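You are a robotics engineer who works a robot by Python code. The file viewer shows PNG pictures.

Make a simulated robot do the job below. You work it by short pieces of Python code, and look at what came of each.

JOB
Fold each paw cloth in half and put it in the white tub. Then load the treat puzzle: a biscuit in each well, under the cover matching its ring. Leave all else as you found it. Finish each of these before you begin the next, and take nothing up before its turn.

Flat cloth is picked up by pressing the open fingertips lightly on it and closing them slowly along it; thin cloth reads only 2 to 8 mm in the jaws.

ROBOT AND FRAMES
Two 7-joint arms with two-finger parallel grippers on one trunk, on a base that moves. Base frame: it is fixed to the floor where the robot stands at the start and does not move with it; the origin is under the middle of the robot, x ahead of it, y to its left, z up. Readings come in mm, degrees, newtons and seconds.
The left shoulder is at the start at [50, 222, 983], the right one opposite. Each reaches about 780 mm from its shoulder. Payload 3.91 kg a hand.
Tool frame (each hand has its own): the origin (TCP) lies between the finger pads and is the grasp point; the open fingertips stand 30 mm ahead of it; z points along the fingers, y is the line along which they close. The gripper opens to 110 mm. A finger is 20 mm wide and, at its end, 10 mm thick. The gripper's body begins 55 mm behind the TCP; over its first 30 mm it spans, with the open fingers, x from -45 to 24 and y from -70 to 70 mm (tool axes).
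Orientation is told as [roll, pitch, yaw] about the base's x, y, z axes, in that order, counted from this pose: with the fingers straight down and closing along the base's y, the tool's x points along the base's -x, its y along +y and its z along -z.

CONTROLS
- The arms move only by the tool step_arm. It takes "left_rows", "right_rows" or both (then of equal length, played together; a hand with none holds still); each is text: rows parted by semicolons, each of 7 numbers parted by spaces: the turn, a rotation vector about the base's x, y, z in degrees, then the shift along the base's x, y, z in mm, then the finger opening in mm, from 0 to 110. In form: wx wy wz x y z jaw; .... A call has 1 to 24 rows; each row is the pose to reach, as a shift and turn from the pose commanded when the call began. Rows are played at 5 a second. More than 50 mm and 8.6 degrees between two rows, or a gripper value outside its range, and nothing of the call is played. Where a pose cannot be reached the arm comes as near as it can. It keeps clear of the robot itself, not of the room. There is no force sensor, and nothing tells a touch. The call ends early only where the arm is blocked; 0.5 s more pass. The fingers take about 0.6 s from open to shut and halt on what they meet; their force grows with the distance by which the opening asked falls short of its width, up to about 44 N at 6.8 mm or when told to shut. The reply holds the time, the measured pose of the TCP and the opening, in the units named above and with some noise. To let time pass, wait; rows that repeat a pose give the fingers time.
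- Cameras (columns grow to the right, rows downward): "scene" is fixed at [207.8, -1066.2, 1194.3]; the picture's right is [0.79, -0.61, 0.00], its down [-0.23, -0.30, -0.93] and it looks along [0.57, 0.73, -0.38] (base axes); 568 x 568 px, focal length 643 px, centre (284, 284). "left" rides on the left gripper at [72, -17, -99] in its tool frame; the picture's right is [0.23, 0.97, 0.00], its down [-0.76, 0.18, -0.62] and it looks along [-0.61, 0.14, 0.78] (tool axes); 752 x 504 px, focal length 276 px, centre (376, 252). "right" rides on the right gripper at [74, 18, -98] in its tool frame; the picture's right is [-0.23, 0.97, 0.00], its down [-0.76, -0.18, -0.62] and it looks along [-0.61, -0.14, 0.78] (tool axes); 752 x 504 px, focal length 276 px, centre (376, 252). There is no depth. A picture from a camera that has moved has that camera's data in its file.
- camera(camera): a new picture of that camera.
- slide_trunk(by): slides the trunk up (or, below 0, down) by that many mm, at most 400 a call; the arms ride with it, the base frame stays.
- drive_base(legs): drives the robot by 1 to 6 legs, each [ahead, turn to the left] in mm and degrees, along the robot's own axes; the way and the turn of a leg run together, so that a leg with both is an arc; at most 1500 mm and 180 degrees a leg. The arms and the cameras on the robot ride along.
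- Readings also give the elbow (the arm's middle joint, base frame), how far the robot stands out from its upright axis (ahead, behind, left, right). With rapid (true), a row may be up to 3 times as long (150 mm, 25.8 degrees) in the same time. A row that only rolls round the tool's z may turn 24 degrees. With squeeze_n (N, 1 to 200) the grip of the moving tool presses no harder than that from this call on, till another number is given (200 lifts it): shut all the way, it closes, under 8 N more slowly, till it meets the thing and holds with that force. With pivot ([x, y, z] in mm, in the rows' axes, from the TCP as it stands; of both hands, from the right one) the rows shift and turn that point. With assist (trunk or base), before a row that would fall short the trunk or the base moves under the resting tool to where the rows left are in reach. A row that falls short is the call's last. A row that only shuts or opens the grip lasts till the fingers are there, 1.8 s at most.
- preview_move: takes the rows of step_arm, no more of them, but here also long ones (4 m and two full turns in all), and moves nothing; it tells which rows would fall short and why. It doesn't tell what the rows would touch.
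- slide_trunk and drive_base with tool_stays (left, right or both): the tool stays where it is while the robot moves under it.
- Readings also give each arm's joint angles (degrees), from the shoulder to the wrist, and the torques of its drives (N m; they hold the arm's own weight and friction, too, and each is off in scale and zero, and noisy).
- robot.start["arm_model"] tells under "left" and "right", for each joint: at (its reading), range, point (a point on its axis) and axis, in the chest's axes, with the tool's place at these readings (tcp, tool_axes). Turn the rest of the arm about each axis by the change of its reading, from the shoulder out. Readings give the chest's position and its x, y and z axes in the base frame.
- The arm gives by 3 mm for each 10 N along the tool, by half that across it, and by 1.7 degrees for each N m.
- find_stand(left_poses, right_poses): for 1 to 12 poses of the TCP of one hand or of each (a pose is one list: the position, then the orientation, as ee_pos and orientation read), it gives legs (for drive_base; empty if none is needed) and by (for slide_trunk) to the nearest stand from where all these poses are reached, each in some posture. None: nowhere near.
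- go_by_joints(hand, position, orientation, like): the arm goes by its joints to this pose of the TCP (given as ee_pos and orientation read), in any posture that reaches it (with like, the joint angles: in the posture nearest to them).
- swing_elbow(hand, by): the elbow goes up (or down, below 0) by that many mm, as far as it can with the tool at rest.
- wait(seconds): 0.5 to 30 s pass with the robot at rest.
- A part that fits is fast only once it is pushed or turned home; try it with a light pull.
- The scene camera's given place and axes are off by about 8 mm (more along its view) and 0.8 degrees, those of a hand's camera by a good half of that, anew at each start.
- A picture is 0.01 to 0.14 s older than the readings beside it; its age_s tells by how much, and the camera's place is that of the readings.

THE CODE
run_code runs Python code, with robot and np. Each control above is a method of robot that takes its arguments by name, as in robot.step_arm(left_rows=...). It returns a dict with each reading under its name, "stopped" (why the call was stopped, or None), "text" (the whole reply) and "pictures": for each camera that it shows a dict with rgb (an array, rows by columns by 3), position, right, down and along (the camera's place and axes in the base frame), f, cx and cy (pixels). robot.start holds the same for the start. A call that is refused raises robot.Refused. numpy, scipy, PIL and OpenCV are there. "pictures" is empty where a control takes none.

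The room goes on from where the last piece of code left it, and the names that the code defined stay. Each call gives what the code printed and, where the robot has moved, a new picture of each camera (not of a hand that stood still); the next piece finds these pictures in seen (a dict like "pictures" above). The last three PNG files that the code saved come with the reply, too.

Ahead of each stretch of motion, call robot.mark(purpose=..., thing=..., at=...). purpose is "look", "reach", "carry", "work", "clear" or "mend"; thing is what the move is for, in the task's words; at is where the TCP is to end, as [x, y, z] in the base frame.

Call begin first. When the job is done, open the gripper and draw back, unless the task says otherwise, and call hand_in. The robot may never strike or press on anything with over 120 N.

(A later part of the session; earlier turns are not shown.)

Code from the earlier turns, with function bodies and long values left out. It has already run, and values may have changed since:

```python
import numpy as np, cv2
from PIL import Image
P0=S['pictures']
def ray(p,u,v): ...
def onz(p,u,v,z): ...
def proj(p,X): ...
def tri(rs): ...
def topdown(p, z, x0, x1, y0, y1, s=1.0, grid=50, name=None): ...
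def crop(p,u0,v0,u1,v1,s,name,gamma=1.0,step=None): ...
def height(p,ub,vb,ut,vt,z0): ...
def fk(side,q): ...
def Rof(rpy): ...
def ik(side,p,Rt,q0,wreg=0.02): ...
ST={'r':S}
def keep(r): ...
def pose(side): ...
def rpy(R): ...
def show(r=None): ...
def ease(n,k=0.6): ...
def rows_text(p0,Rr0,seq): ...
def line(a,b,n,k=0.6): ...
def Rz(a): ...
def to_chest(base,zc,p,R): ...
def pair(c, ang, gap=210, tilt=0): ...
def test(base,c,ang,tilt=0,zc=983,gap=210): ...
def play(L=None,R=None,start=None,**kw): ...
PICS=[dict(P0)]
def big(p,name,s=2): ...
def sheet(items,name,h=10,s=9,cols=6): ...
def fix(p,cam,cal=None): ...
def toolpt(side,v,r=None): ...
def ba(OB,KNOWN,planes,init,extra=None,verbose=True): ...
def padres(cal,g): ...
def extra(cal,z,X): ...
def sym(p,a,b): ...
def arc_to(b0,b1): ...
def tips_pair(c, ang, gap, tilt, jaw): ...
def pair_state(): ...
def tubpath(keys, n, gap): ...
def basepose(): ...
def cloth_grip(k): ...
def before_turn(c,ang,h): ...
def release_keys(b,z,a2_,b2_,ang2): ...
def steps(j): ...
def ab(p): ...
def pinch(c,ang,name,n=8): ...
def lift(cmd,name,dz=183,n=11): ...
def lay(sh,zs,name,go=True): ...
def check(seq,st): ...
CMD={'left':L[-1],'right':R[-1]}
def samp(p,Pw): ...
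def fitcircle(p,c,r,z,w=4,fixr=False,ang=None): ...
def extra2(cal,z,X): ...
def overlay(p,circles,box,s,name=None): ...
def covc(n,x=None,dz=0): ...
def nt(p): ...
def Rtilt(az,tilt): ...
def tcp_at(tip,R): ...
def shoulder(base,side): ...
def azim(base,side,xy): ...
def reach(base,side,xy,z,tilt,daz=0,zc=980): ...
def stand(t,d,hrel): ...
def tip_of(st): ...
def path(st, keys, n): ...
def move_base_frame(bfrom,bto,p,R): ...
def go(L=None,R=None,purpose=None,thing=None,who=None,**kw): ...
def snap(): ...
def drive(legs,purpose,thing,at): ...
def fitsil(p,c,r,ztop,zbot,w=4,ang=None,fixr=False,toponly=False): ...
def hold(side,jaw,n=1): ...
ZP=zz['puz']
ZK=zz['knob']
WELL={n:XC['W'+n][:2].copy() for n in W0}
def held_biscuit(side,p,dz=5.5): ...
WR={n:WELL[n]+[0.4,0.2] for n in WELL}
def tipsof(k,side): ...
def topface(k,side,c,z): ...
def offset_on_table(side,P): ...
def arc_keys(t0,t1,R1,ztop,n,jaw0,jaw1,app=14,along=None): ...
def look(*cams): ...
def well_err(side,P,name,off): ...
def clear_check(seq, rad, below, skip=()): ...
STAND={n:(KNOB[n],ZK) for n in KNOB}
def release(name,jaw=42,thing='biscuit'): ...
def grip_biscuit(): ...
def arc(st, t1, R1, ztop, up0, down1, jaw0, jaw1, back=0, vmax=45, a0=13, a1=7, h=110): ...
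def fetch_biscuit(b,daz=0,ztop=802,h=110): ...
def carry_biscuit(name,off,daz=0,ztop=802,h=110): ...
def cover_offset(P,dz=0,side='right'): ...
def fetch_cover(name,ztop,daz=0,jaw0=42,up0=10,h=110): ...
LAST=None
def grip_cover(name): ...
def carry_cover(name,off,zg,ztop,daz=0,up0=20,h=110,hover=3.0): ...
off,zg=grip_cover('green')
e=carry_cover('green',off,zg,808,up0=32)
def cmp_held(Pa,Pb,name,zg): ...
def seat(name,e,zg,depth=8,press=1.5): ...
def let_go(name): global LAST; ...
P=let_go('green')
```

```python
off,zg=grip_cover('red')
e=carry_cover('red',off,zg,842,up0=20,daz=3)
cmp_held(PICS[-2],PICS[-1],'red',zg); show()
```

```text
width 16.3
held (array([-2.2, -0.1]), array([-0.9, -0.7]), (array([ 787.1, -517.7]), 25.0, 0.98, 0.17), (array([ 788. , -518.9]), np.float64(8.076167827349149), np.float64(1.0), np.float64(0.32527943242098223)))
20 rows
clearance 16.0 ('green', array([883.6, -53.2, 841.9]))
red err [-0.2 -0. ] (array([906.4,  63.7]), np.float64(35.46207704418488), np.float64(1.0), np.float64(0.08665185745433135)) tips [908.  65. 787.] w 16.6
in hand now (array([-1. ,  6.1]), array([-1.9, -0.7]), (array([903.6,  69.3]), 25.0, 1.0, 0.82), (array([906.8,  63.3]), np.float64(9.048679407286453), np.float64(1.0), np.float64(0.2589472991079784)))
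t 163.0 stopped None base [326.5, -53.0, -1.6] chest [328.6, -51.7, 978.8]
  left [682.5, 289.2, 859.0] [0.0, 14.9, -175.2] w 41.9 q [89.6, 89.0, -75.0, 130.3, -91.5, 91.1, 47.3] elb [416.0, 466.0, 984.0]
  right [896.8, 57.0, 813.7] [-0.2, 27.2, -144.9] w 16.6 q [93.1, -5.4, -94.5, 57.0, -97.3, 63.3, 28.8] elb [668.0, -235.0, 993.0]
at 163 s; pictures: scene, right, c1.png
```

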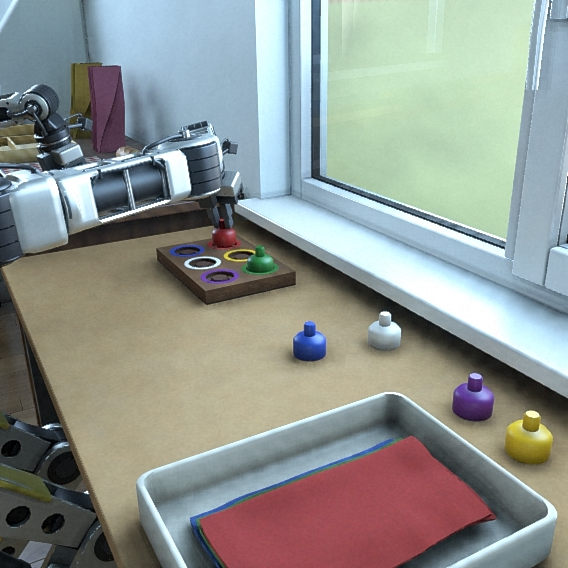

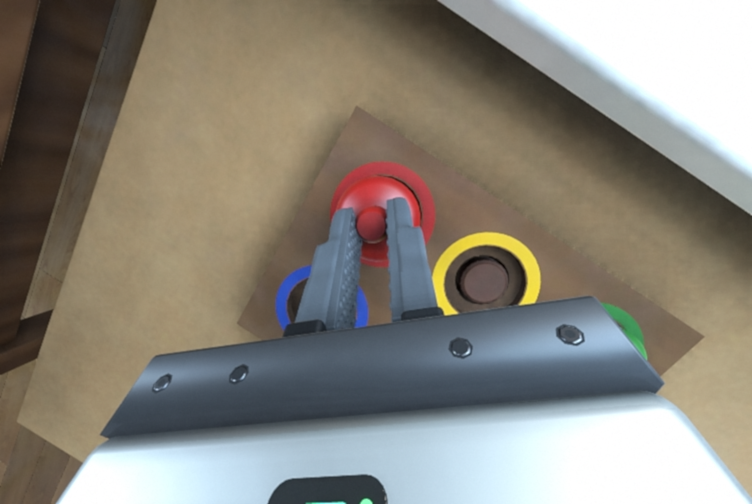

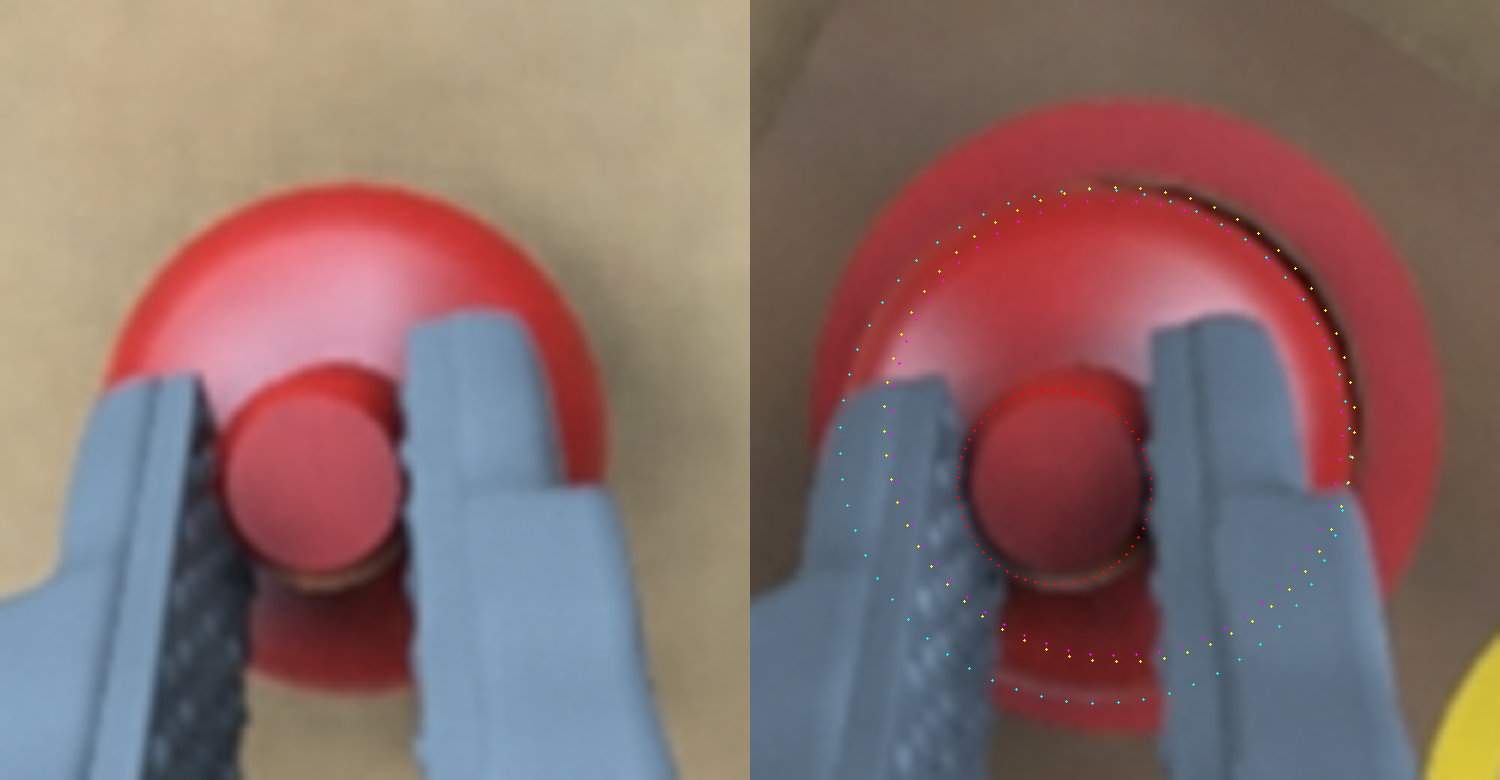

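```python
d=seat('red',e,zg,depth=7.2,press=1.8); assert d>6.2
P=let_go('red'); crop(P['right'],300,140,460,290,4,'c1.png')
fetch_cover('blue',818,jaw0=36,up0=18,daz=3)
```

```text
aim [907.9  65.4 775.3] got [907.9  65.3 777.1] sunk 7.2 [-0.2, 27.2, -144.9] [10.34, 0.0, 4.91, -0.35, -0.23, -0.26, 0.04]
17 rows
clearance 23.0 ('green', array([872.3, -42.7, 817.9]))
blue (array([-3. ,  0.9]), array([-0.9, -1. ]), (array([ 765.9, -386.2]), 25.0, 1.0, 0.26), (array([ 767.5, -388.5]), np.float64(8.872196441469322), np.float64(0.9861111111111112), np.float64(0.43136462348392435))) [ 768.6 -387.7  756.2]
at 168 s; pictures: scene, right, c1.png
```

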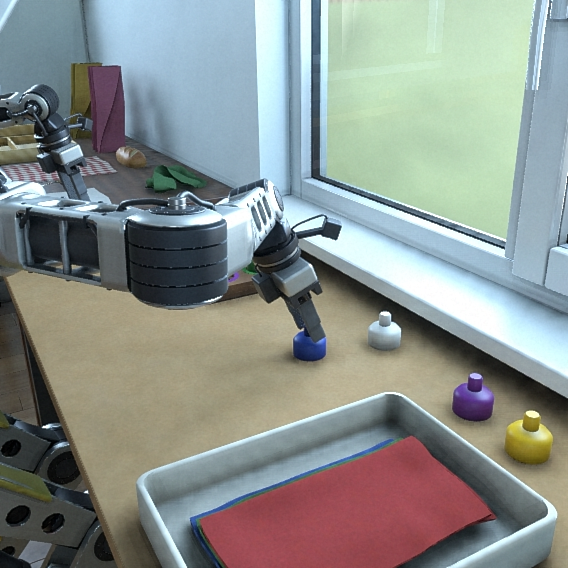

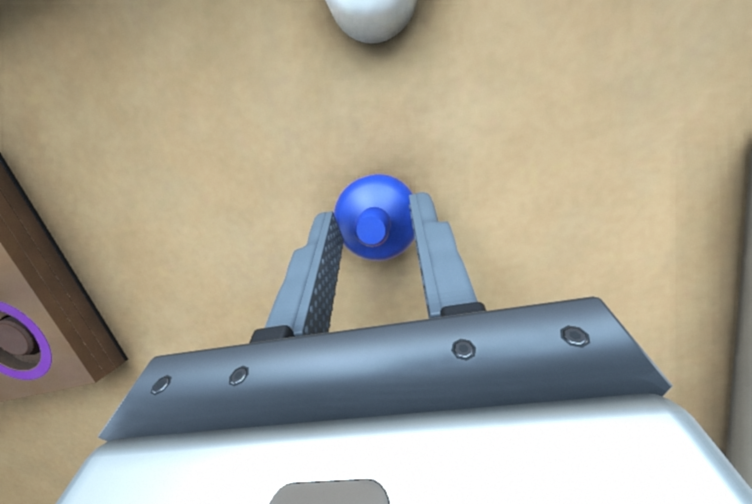

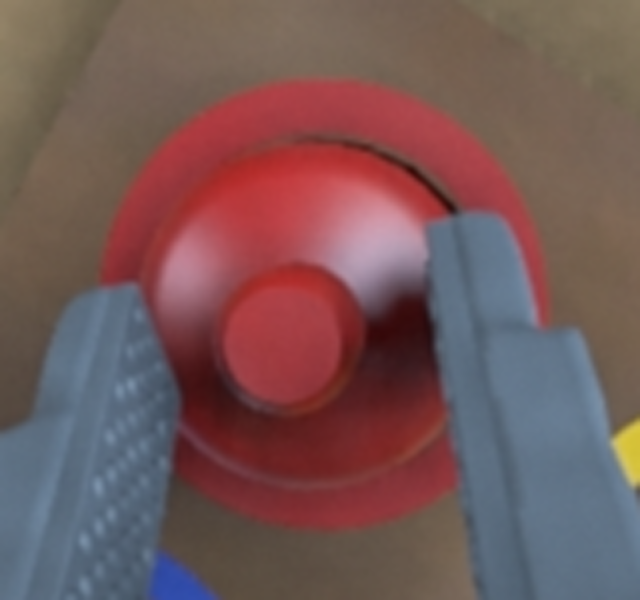

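```python
off,zg=grip_cover('blue'); off[1]=0.1
e=carry_cover('blue',off,zg,815,up0=15,daz=0)
cmp_held(PICS[-2],PICS[-1],'blue',zg)
```

```text
width 17.0
held (array([-3., -0.]), array([-0.4,  1. ]), (array([ 765.7, -386.9]), 25.0, 0.97, 0.21), (array([ 768.6, -386.5]), np.float64(9.621603922579817), np.float64(1.0), np.float64(0.6241523074917819)))
17 rows
clearance 22.5 ('green', array([803.9, -97.8, 815. ]))
blue err [0.2 0.3] (array([823. ,  76.8]), np.float64(35.62276531317019), np.float64(1.0), np.float64(0.08510939611596413)) tips [825.7  78.9 786.6] w 16.6
in hand now (array([-1.9,  1.2]), array([-0.8, -0.7]), (array([823.5,  78.7]), 25.0, 1.0, 0.92), (array([825.5,  77.9]), np.float64(9.229989224901805), np.float64(1.0), np.float64(0.49025820359564953)))
at 173 s; pictures: scene, right, c1.png
```

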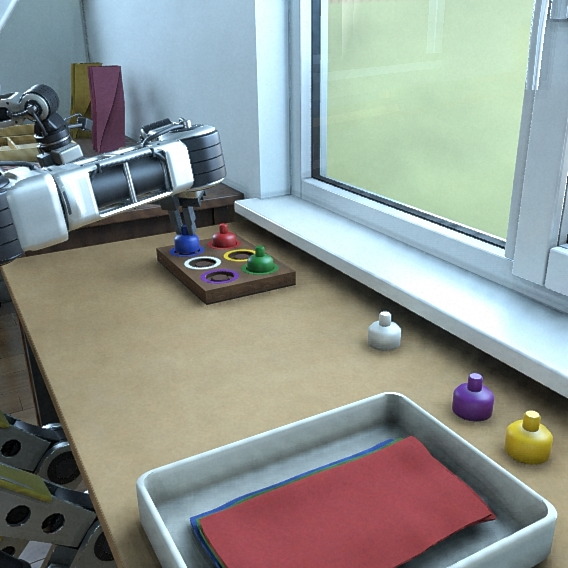

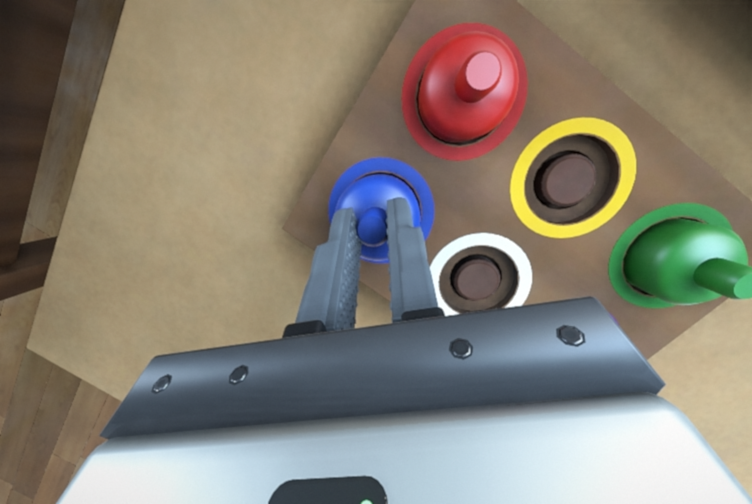

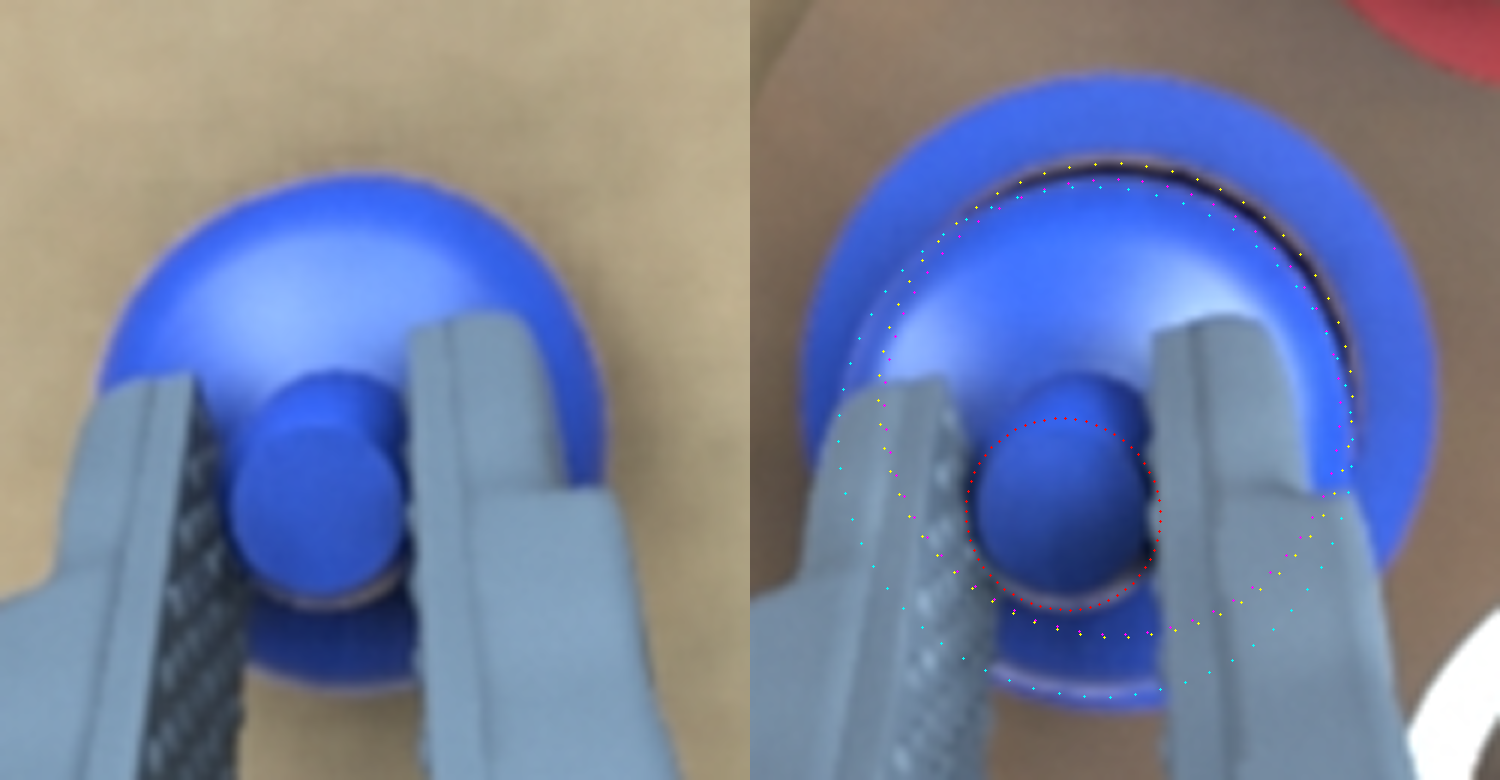

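```python
d=seat('blue',e,zg,depth=7.2,press=1.8); assert d>6.2
P=let_go('blue'); crop(P['right'],300,140,460,290,4,'c1.png')
arc.__defaults__=(0,47,14,8,110)
fetch_cover('yellow',815,jaw0=36,up0=18,daz=0)
```

```text
aim [825.3  78.5 774.5] got [825.9  78.7 776.2] sunk 7.3 [0.0, 22.0, -142.2] [9.44, 1.22, 5.85, -0.24, -0.22, -0.27, 0.02]
23 rows
clearance 20.1 ('green', array([821. , -93.5, 815. ]))
yellow (array([-2.4, -0. ]), array([-2.3, -0.1]), (array([ 809.3, -726.6]), 25.0, 1.0, 0.02), (array([ 809.3, -726.8]), np.float64(7.186966656125208), np.float64(1.0), np.float64(0.09500749209316606))) [ 811.  -728.3  755.9]
at 180 s; pictures: scene, right, c1.png
```

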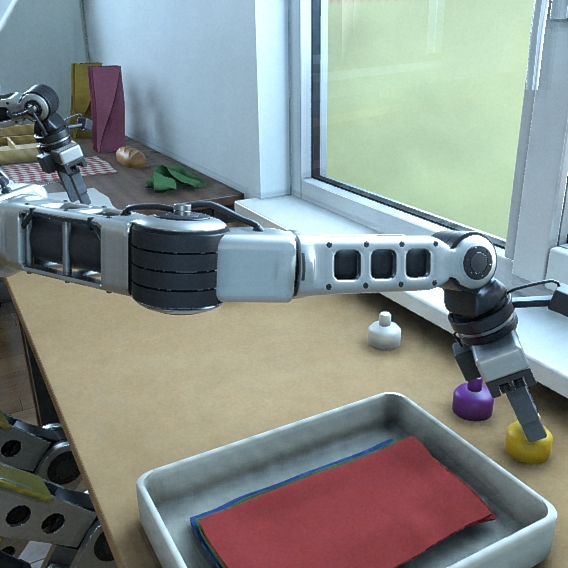

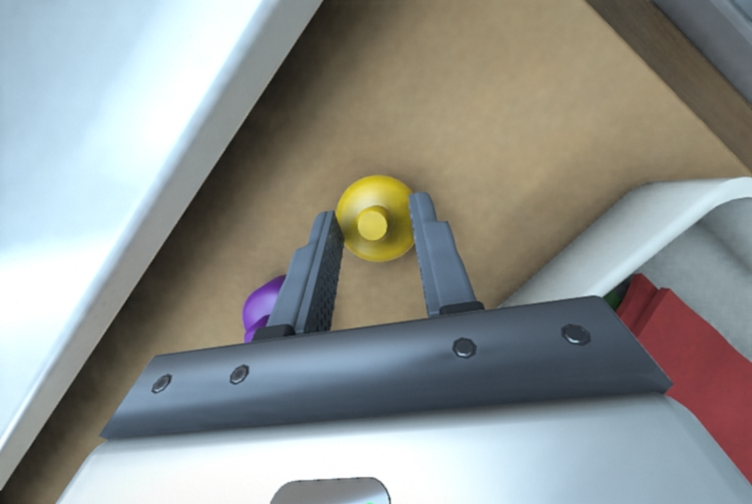

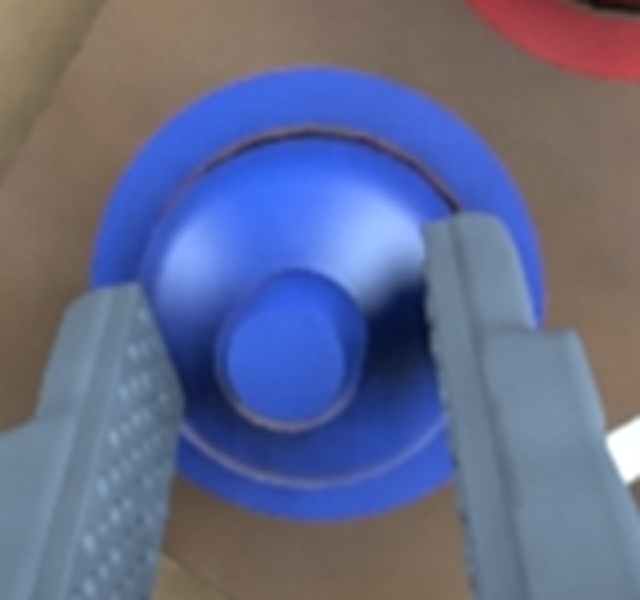

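```python
off,zg=grip_cover('yellow'); off[1]=0.1
e=carry_cover('yellow',off,zg,850,up0=25,daz=0,h=60)
cmp_held(PICS[-2],PICS[-1],'yellow',zg)
```

```text
width 16.6
held (array([-1.8,  0. ]), array([-0.9,  0.2]), (array([ 810.2, -727.1]), 25.0, 0.98, 0.01), (array([ 811. , -727.6]), np.float64(7.6402481537180815), np.float64(1.0), np.float64(0.35838303653343395)))
22 rows
clearance 19.7 ('green', array([890.4, -54.2, 845.6]))
yellow err [-0.5  0. ] (array([892.8, -19. ]), np.float64(35.36774863595831), np.float64(1.0), np.float64(0.10353431980033889)) tips [894.  -18.3 786.7] w 16.6
in hand now (array([-2.3, -0.8]), array([-1.4, -0.5]), (array([892.3, -20.1]), 25.0, 0.95, 0.54), (array([893. , -19.4]), np.float64(7.596450908290323), np.float64(1.0), np.float64(0.29504518212257835)))
at 186 s; pictures: scene, right, c1.png
```

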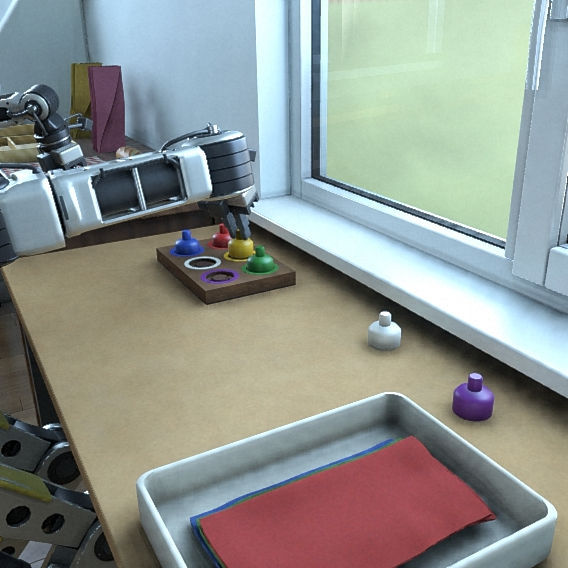

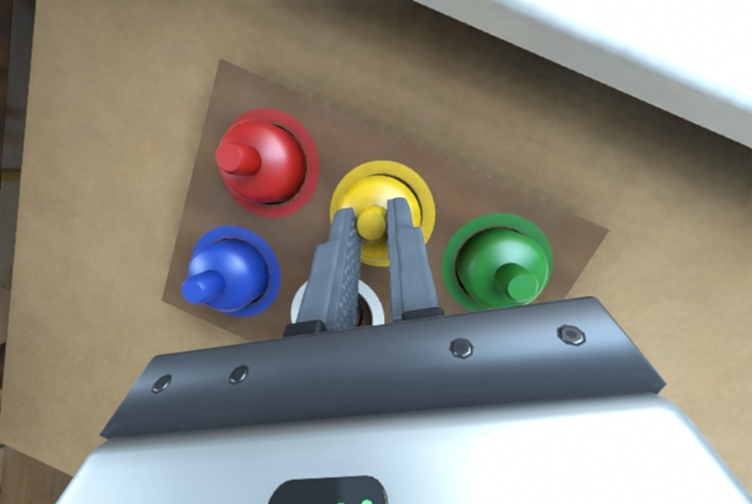

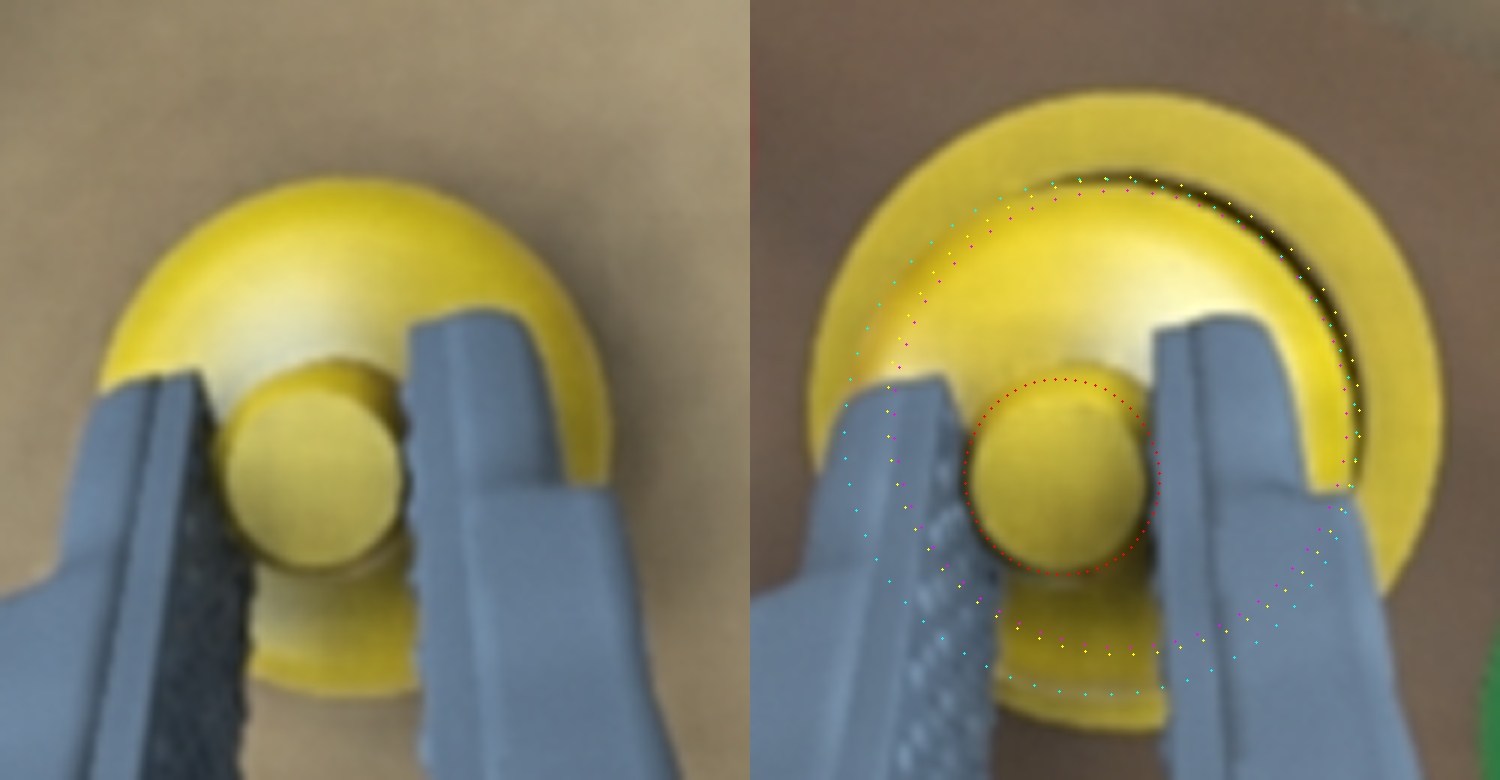

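```python
d=seat('yellow',e,zg,depth=7.2,press=1.8); assert d>6.2
P=let_go('yellow'); crop(P['right'],300,140,460,290,4,'c1.png')
fetch_cover('white',820,jaw0=36,up0=20,daz=3,h=75)
```

```text
aim [895.  -18.4 775.2] got [894.9 -18.  776.9] sunk 7.3 [0.0, 27.1, -154.1] [10.87, 1.43, 6.46, -0.12, -0.17, -0.09, -0.03]
15 rows
clearance 20.2 ('green', array([893.1, -48.7, 815.1]))
white (array([-2.8, -0.3]), array([-2.4, -0.3]), (array([ 876.4, -433.5]), 25.0, 1.0, 0.02), (array([ 876.8, -433.6]), np.float64(7.320262869152863), np.float64(1.0), np.float64(0.10407573913024804))) [ 879.1 -433.9  755.8]
at 191 s; pictures: scene, right, c1.png
```

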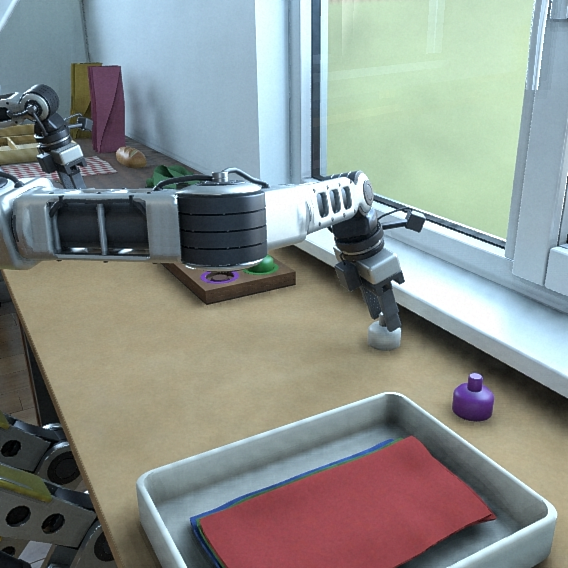

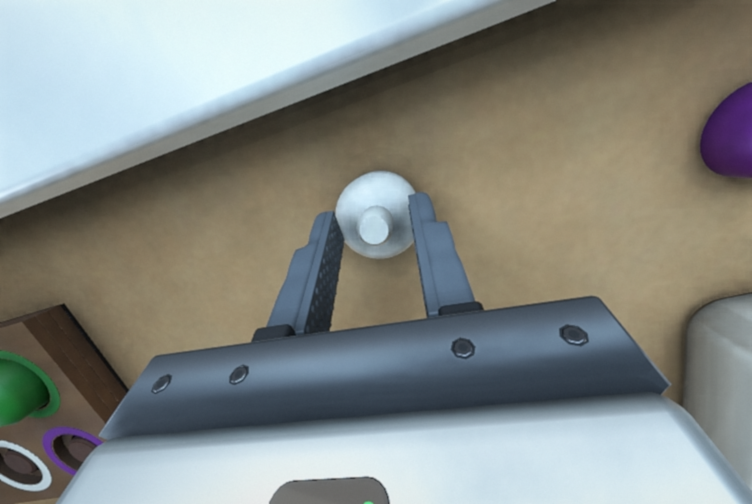

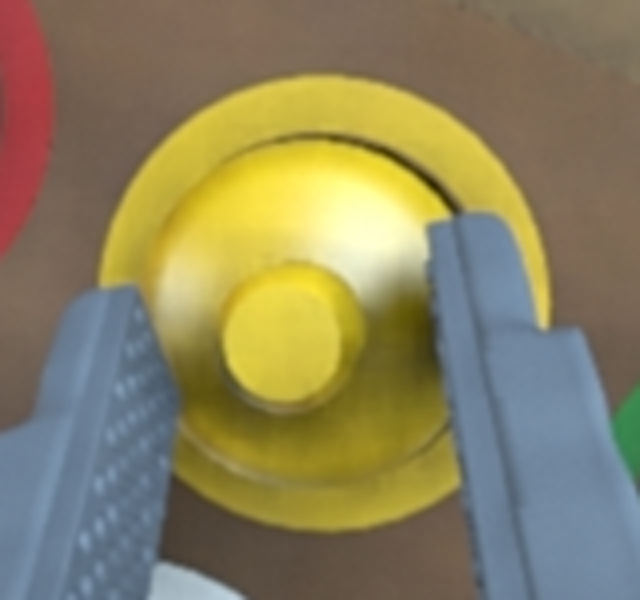

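```python
off,zg=grip_cover('white'); off[1]=0.1
e=carry_cover('white',off,zg,830,up0=15,daz=0,h=90)
cmp_held(PICS[-2],PICS[-1],'white',zg)
```

```text
width 16.6
held (array([-2.9,  0.4]), array([-2.9,  0.3]), (array([ 876.5, -433. ]), 25.0, 1.0, 0.04), (array([ 876.4, -433.2]), np.float64(7.089879698423039), np.float64(1.0), np.float64(0.10101651929022815)))
16 rows
clearance 14.1 ('green', array([ 829.2, -112.3,  830. ]))
white err [0.  0.3] (array([810.2,  -6.1]), np.float64(35.545508722253985), np.float64(1.0), np.float64(0.10297901399780685)) tips [812.7  -4.3 785.9] w 16.6
in hand now (array([-2.7, -0.4]), array([-2.4, -0.5]), (array([810.6,  -6.1]), 25.0, 1.0, 0.2), (array([810.9,  -6. ]), np.float64(7.635611768508284), np.float64(1.0), np.float64(0.35229766116754746)))
at 196 s; pictures: scene, right, c1.png
```

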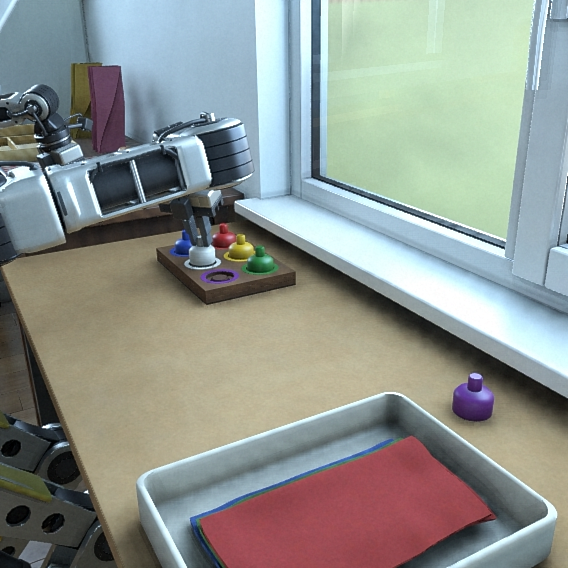

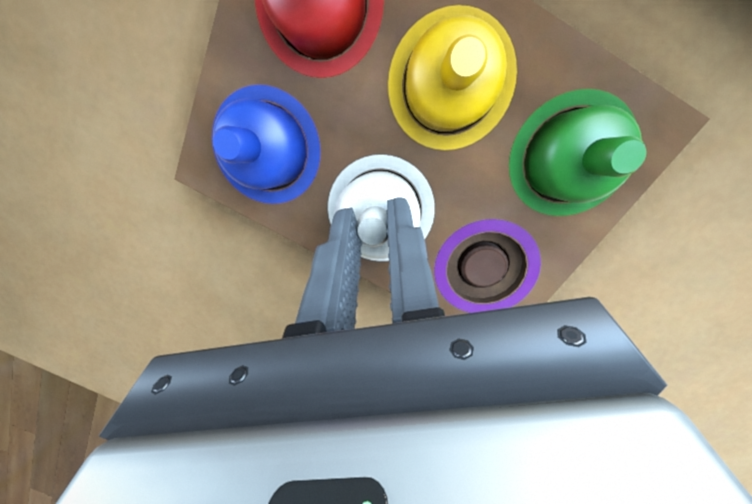

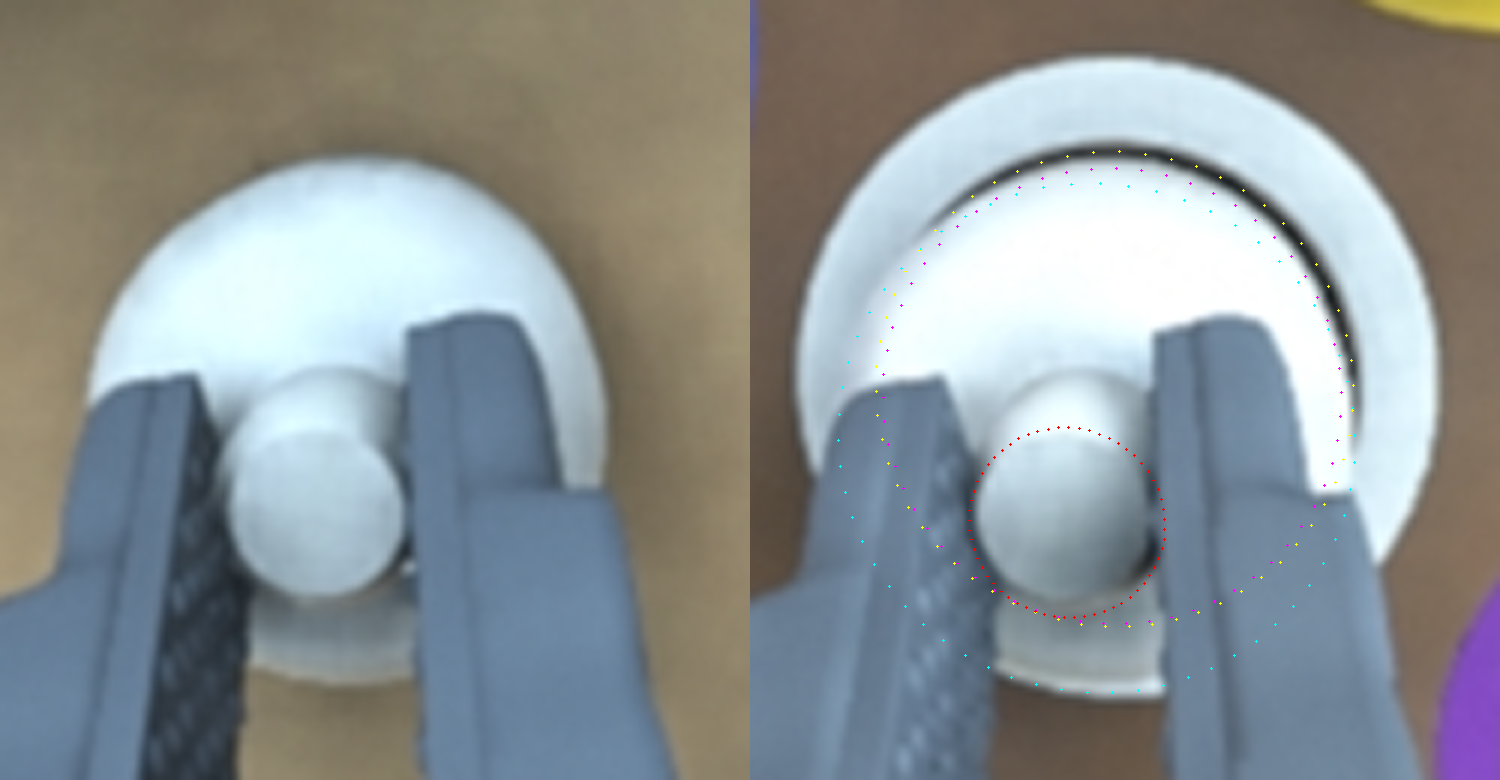

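```python
d=seat('white',e+[.3,0],zg,depth=7.2,press=1.8); assert d>6.2
P=let_go('white'); crop(P['right'],300,140,460,290,4,'c1.png')
fetch_cover('purple',812,jaw0=36,up0=20,daz=0,h=100)
```

```text
aim [812.1  -4.9 774. ] got [812.3  -5.  775.7] sunk 7.3 [0.0, 20.0, -148.3] [8.92, 0.07, 5.8, -0.6, -0.32, -0.17, -0.04]
19 rows
clearance 25.3 ('yellow', array([812.3, -11.7, 798.4]))
purple (array([-2.5, -0.4]), array([-2.3, -0.5]), (array([ 828.8, -635.1]), 25.0, 1.0, 0.25), (array([ 828.9, -635.3]), np.float64(7.108714438552806), np.float64(0.9861111111111112), np.float64(0.13549462956036784))) [ 831.  -636.4  756.1]
at 202 s; pictures: scene, right, c1.png
```

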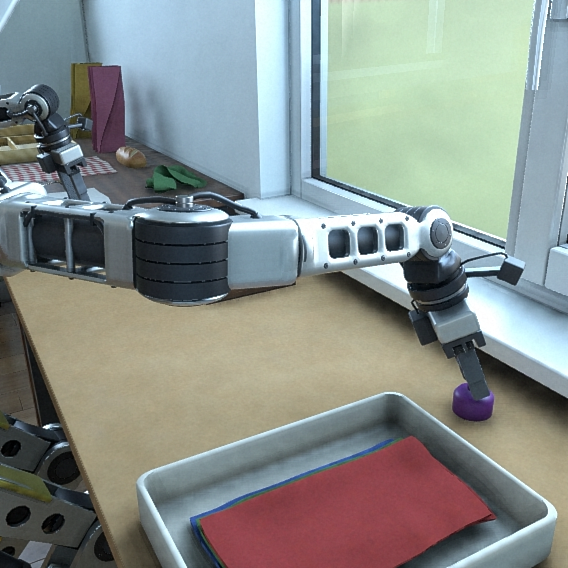

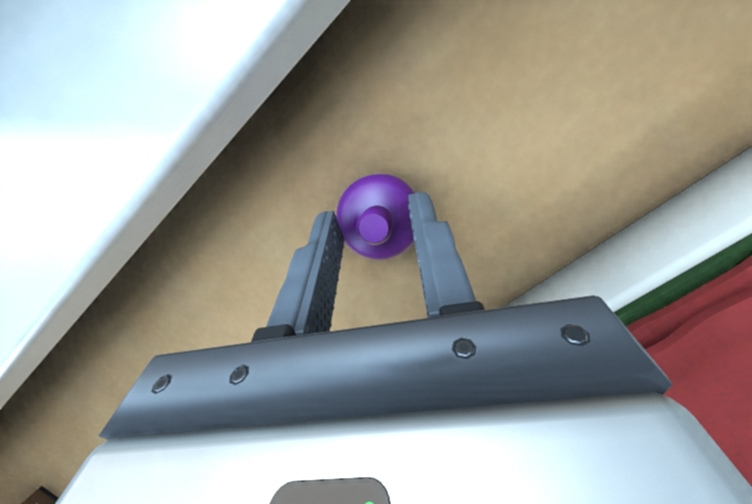

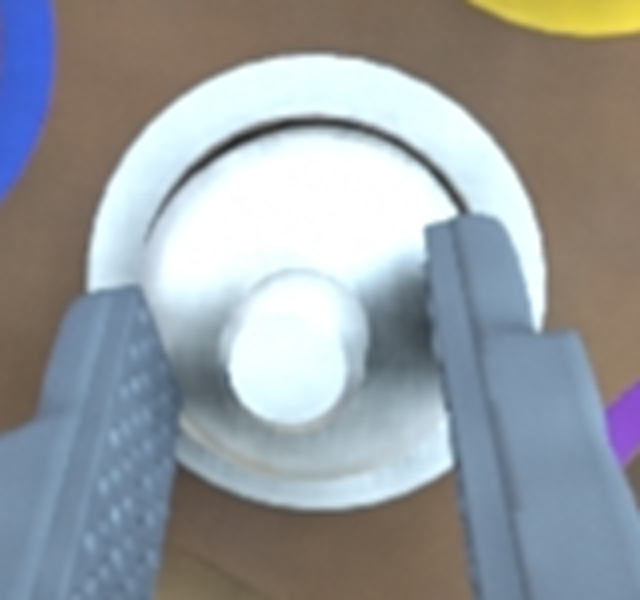

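```python
off,zg=grip_cover('purple'); off[1]=0.1
e=carry_cover('purple',off,zg,812,up0=15,daz=0,h=80)
cmp_held(PICS[-2],PICS[-1],'purple',zg)
```

```text
width 16.6
held (array([-2.6, -0. ]), array([-0.3,  1. ]), (array([ 829.1, -634.8]), 25.0, 1.0, 0.18), (array([ 831.5, -635.5]), np.float64(9.482233698528423), np.float64(1.0), np.float64(0.6673997452343761)))
17 rows
clearance 26.2 ('green', array([ 800.4, -108.7,  807.2]))
purple err [-0.4  0.3] (array([797.1, -89.4]), np.float64(35.44886599544445), np.float64(1.0), np.float64(0.1423510061239952)) tips [799.1 -88.2 786.5] w 16.3
in hand now (array([-2.6,  0.1]), array([-1.4, -1.4]), (array([796.7, -89.1]), 25.0, 1.0, 0.39), (array([798.3, -90. ]), np.float64(9.778353721679377), np.float64(0.9861111111111112), np.float64(0.3757051196725847)))
at 207 s; pictures: scene, right, c1.png
```

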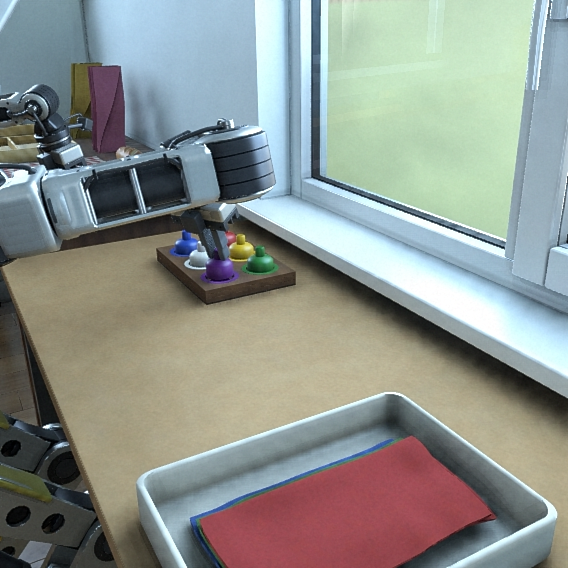

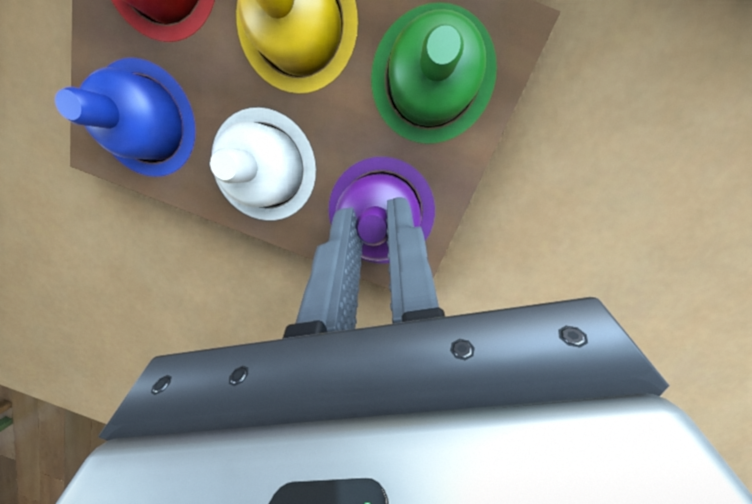

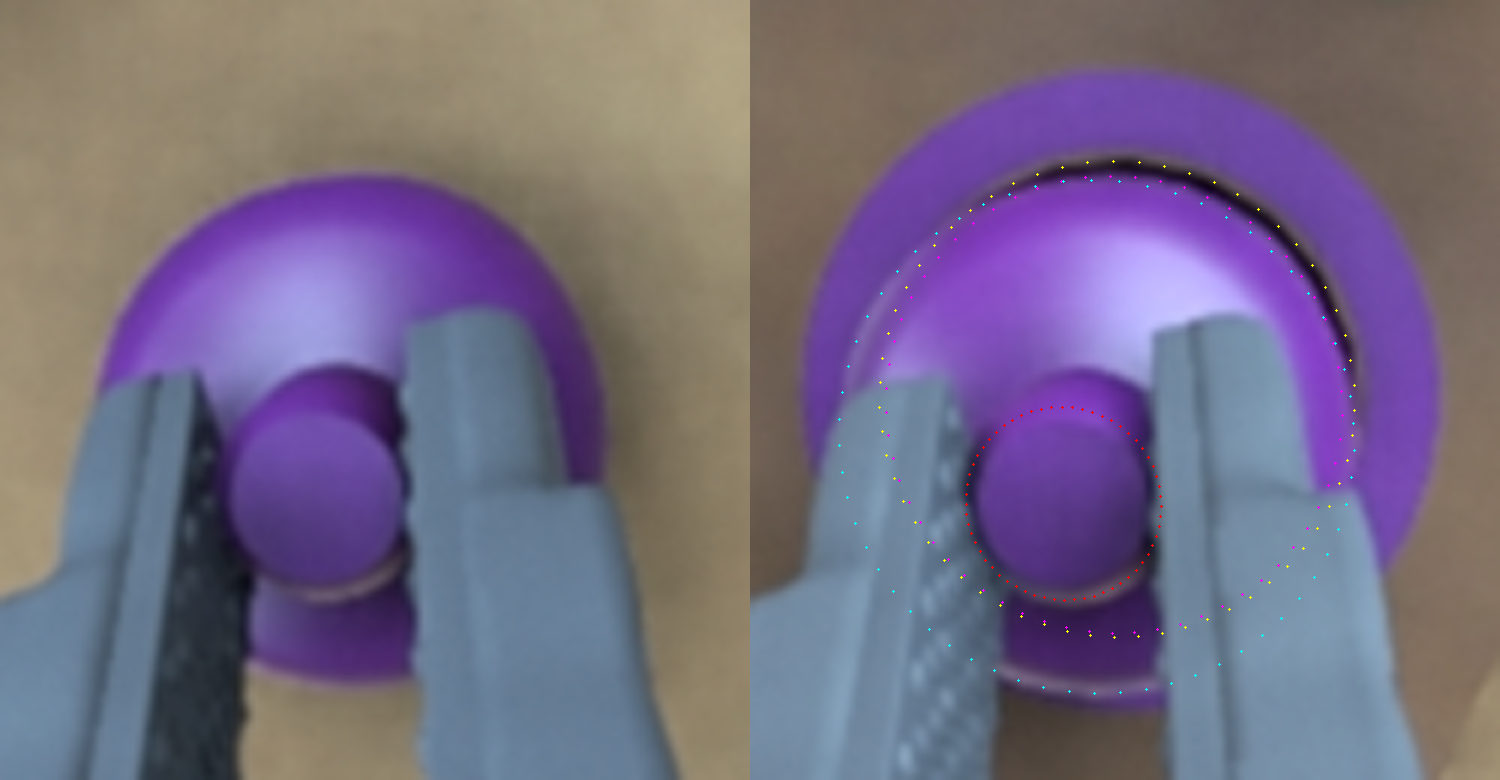

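```python
d=seat('purple',e,zg,depth=7.2,press=1.8); assert d>6.2
P=let_go('purple'); crop(P['right'],300,140,460,290,4,'c1.png')
t0=tip_of(CMD['right']); tE=np.array([700,-200,860.]); n=9
sR=path(CMD['right'],[(2,t0+[-3,-1,26],None,36),(5,t0*.55+tE*.45+[0,0,22],None,75),(n,tE,Rtilt(12,20),110)],n)
sL=[(CMD['left'][0],CMD['left'][1],float(j)) for j in np.linspace(42,110,n+1)[1:]]
r=go(sL,sR,'clear','purple cover',who='right'); show()
```

```text
aim [799.5 -88.4 774.6] got [799.6 -88.4 776.3] sunk 7.3 [0.0, 23.0, -156.4] [8.43, 0.35, 6.01, -0.07, -0.34, -0.22, 0.04]
t 210.7 stopped None base [326.5, -53.0, -1.6] chest [328.7, -51.7, 979.7]
  left [682.6, 289.3, 858.9] [0.1, 14.8, -175.2] w 109.8 q [89.5, 89.1, -75.1, 130.3, -91.5, 90.9, 47.2] elb [416.0, 466.0, 985.0]
  right [689.8, -201.8, 888.0] [0.2, 20.1, -167.9] w 110.1 q [112.8, 50.1, -94.1, 132.2, -89.0, 83.0, 69.2] elb [558.0, -495.0, 1059.0]
at 211 s; pictures: scene, right, left, c1.png
```

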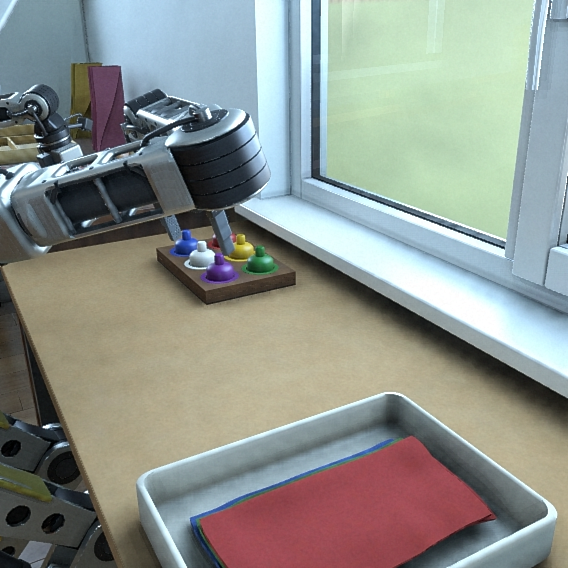

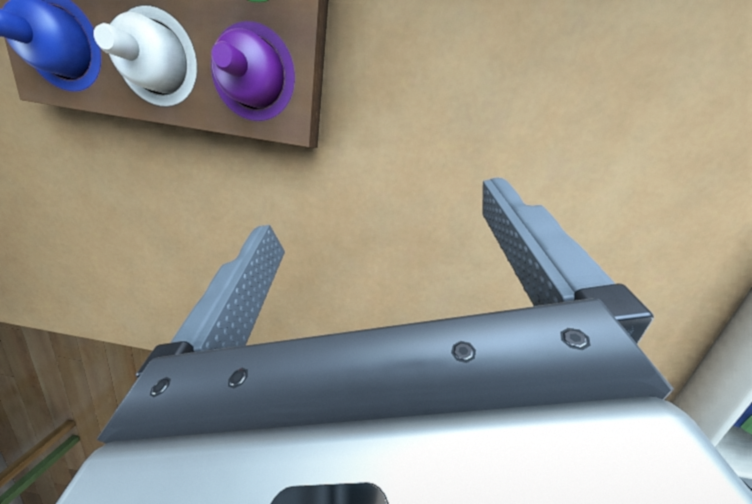

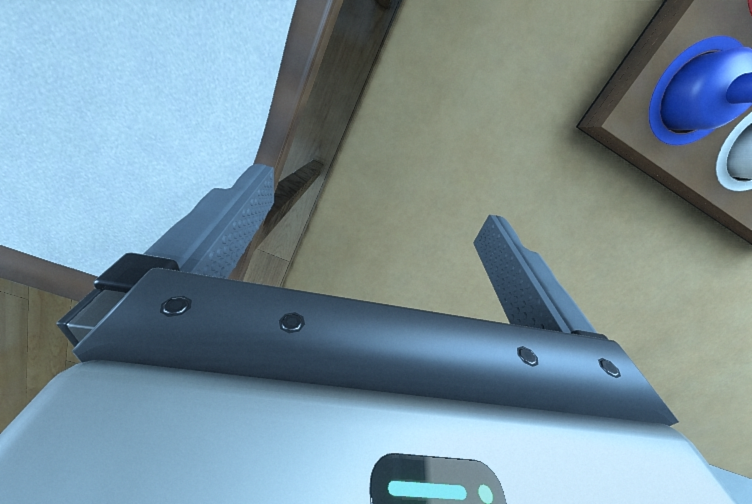

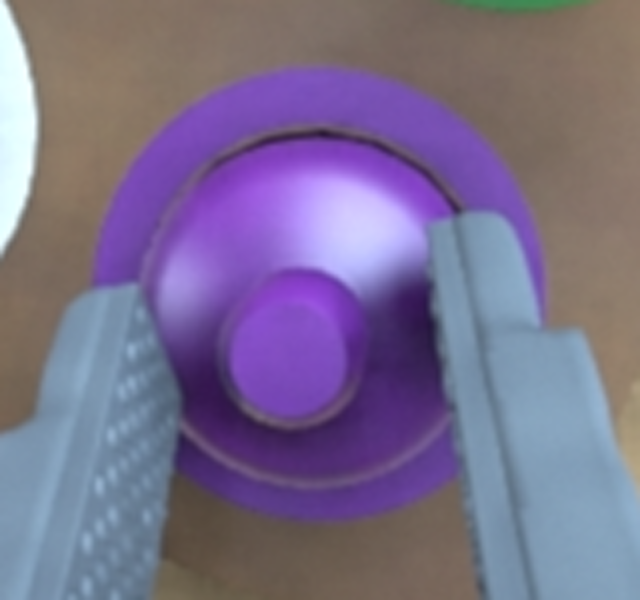

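```python
P=snap()
crop(P['scene'],145,220,310,315,8,'c1.png')
d=np.abs(cv2.GaussianBlur(P['scene']['rgb'],(3,3),0).astype(int)-cv2.GaussianBlur(P0['scene']['rgb'],(3,3),0).astype(int)).max(-1)
Image.fromarray(np.hstack([P0['scene']['rgb'],P['scene']['rgb'],np.repeat(np.clip(d*3,0,255).astype(np.uint8)[...,None],3,-1)])).save('c2.png')
```

```text
at 211 s; pictures: c1.png, c2.png
```

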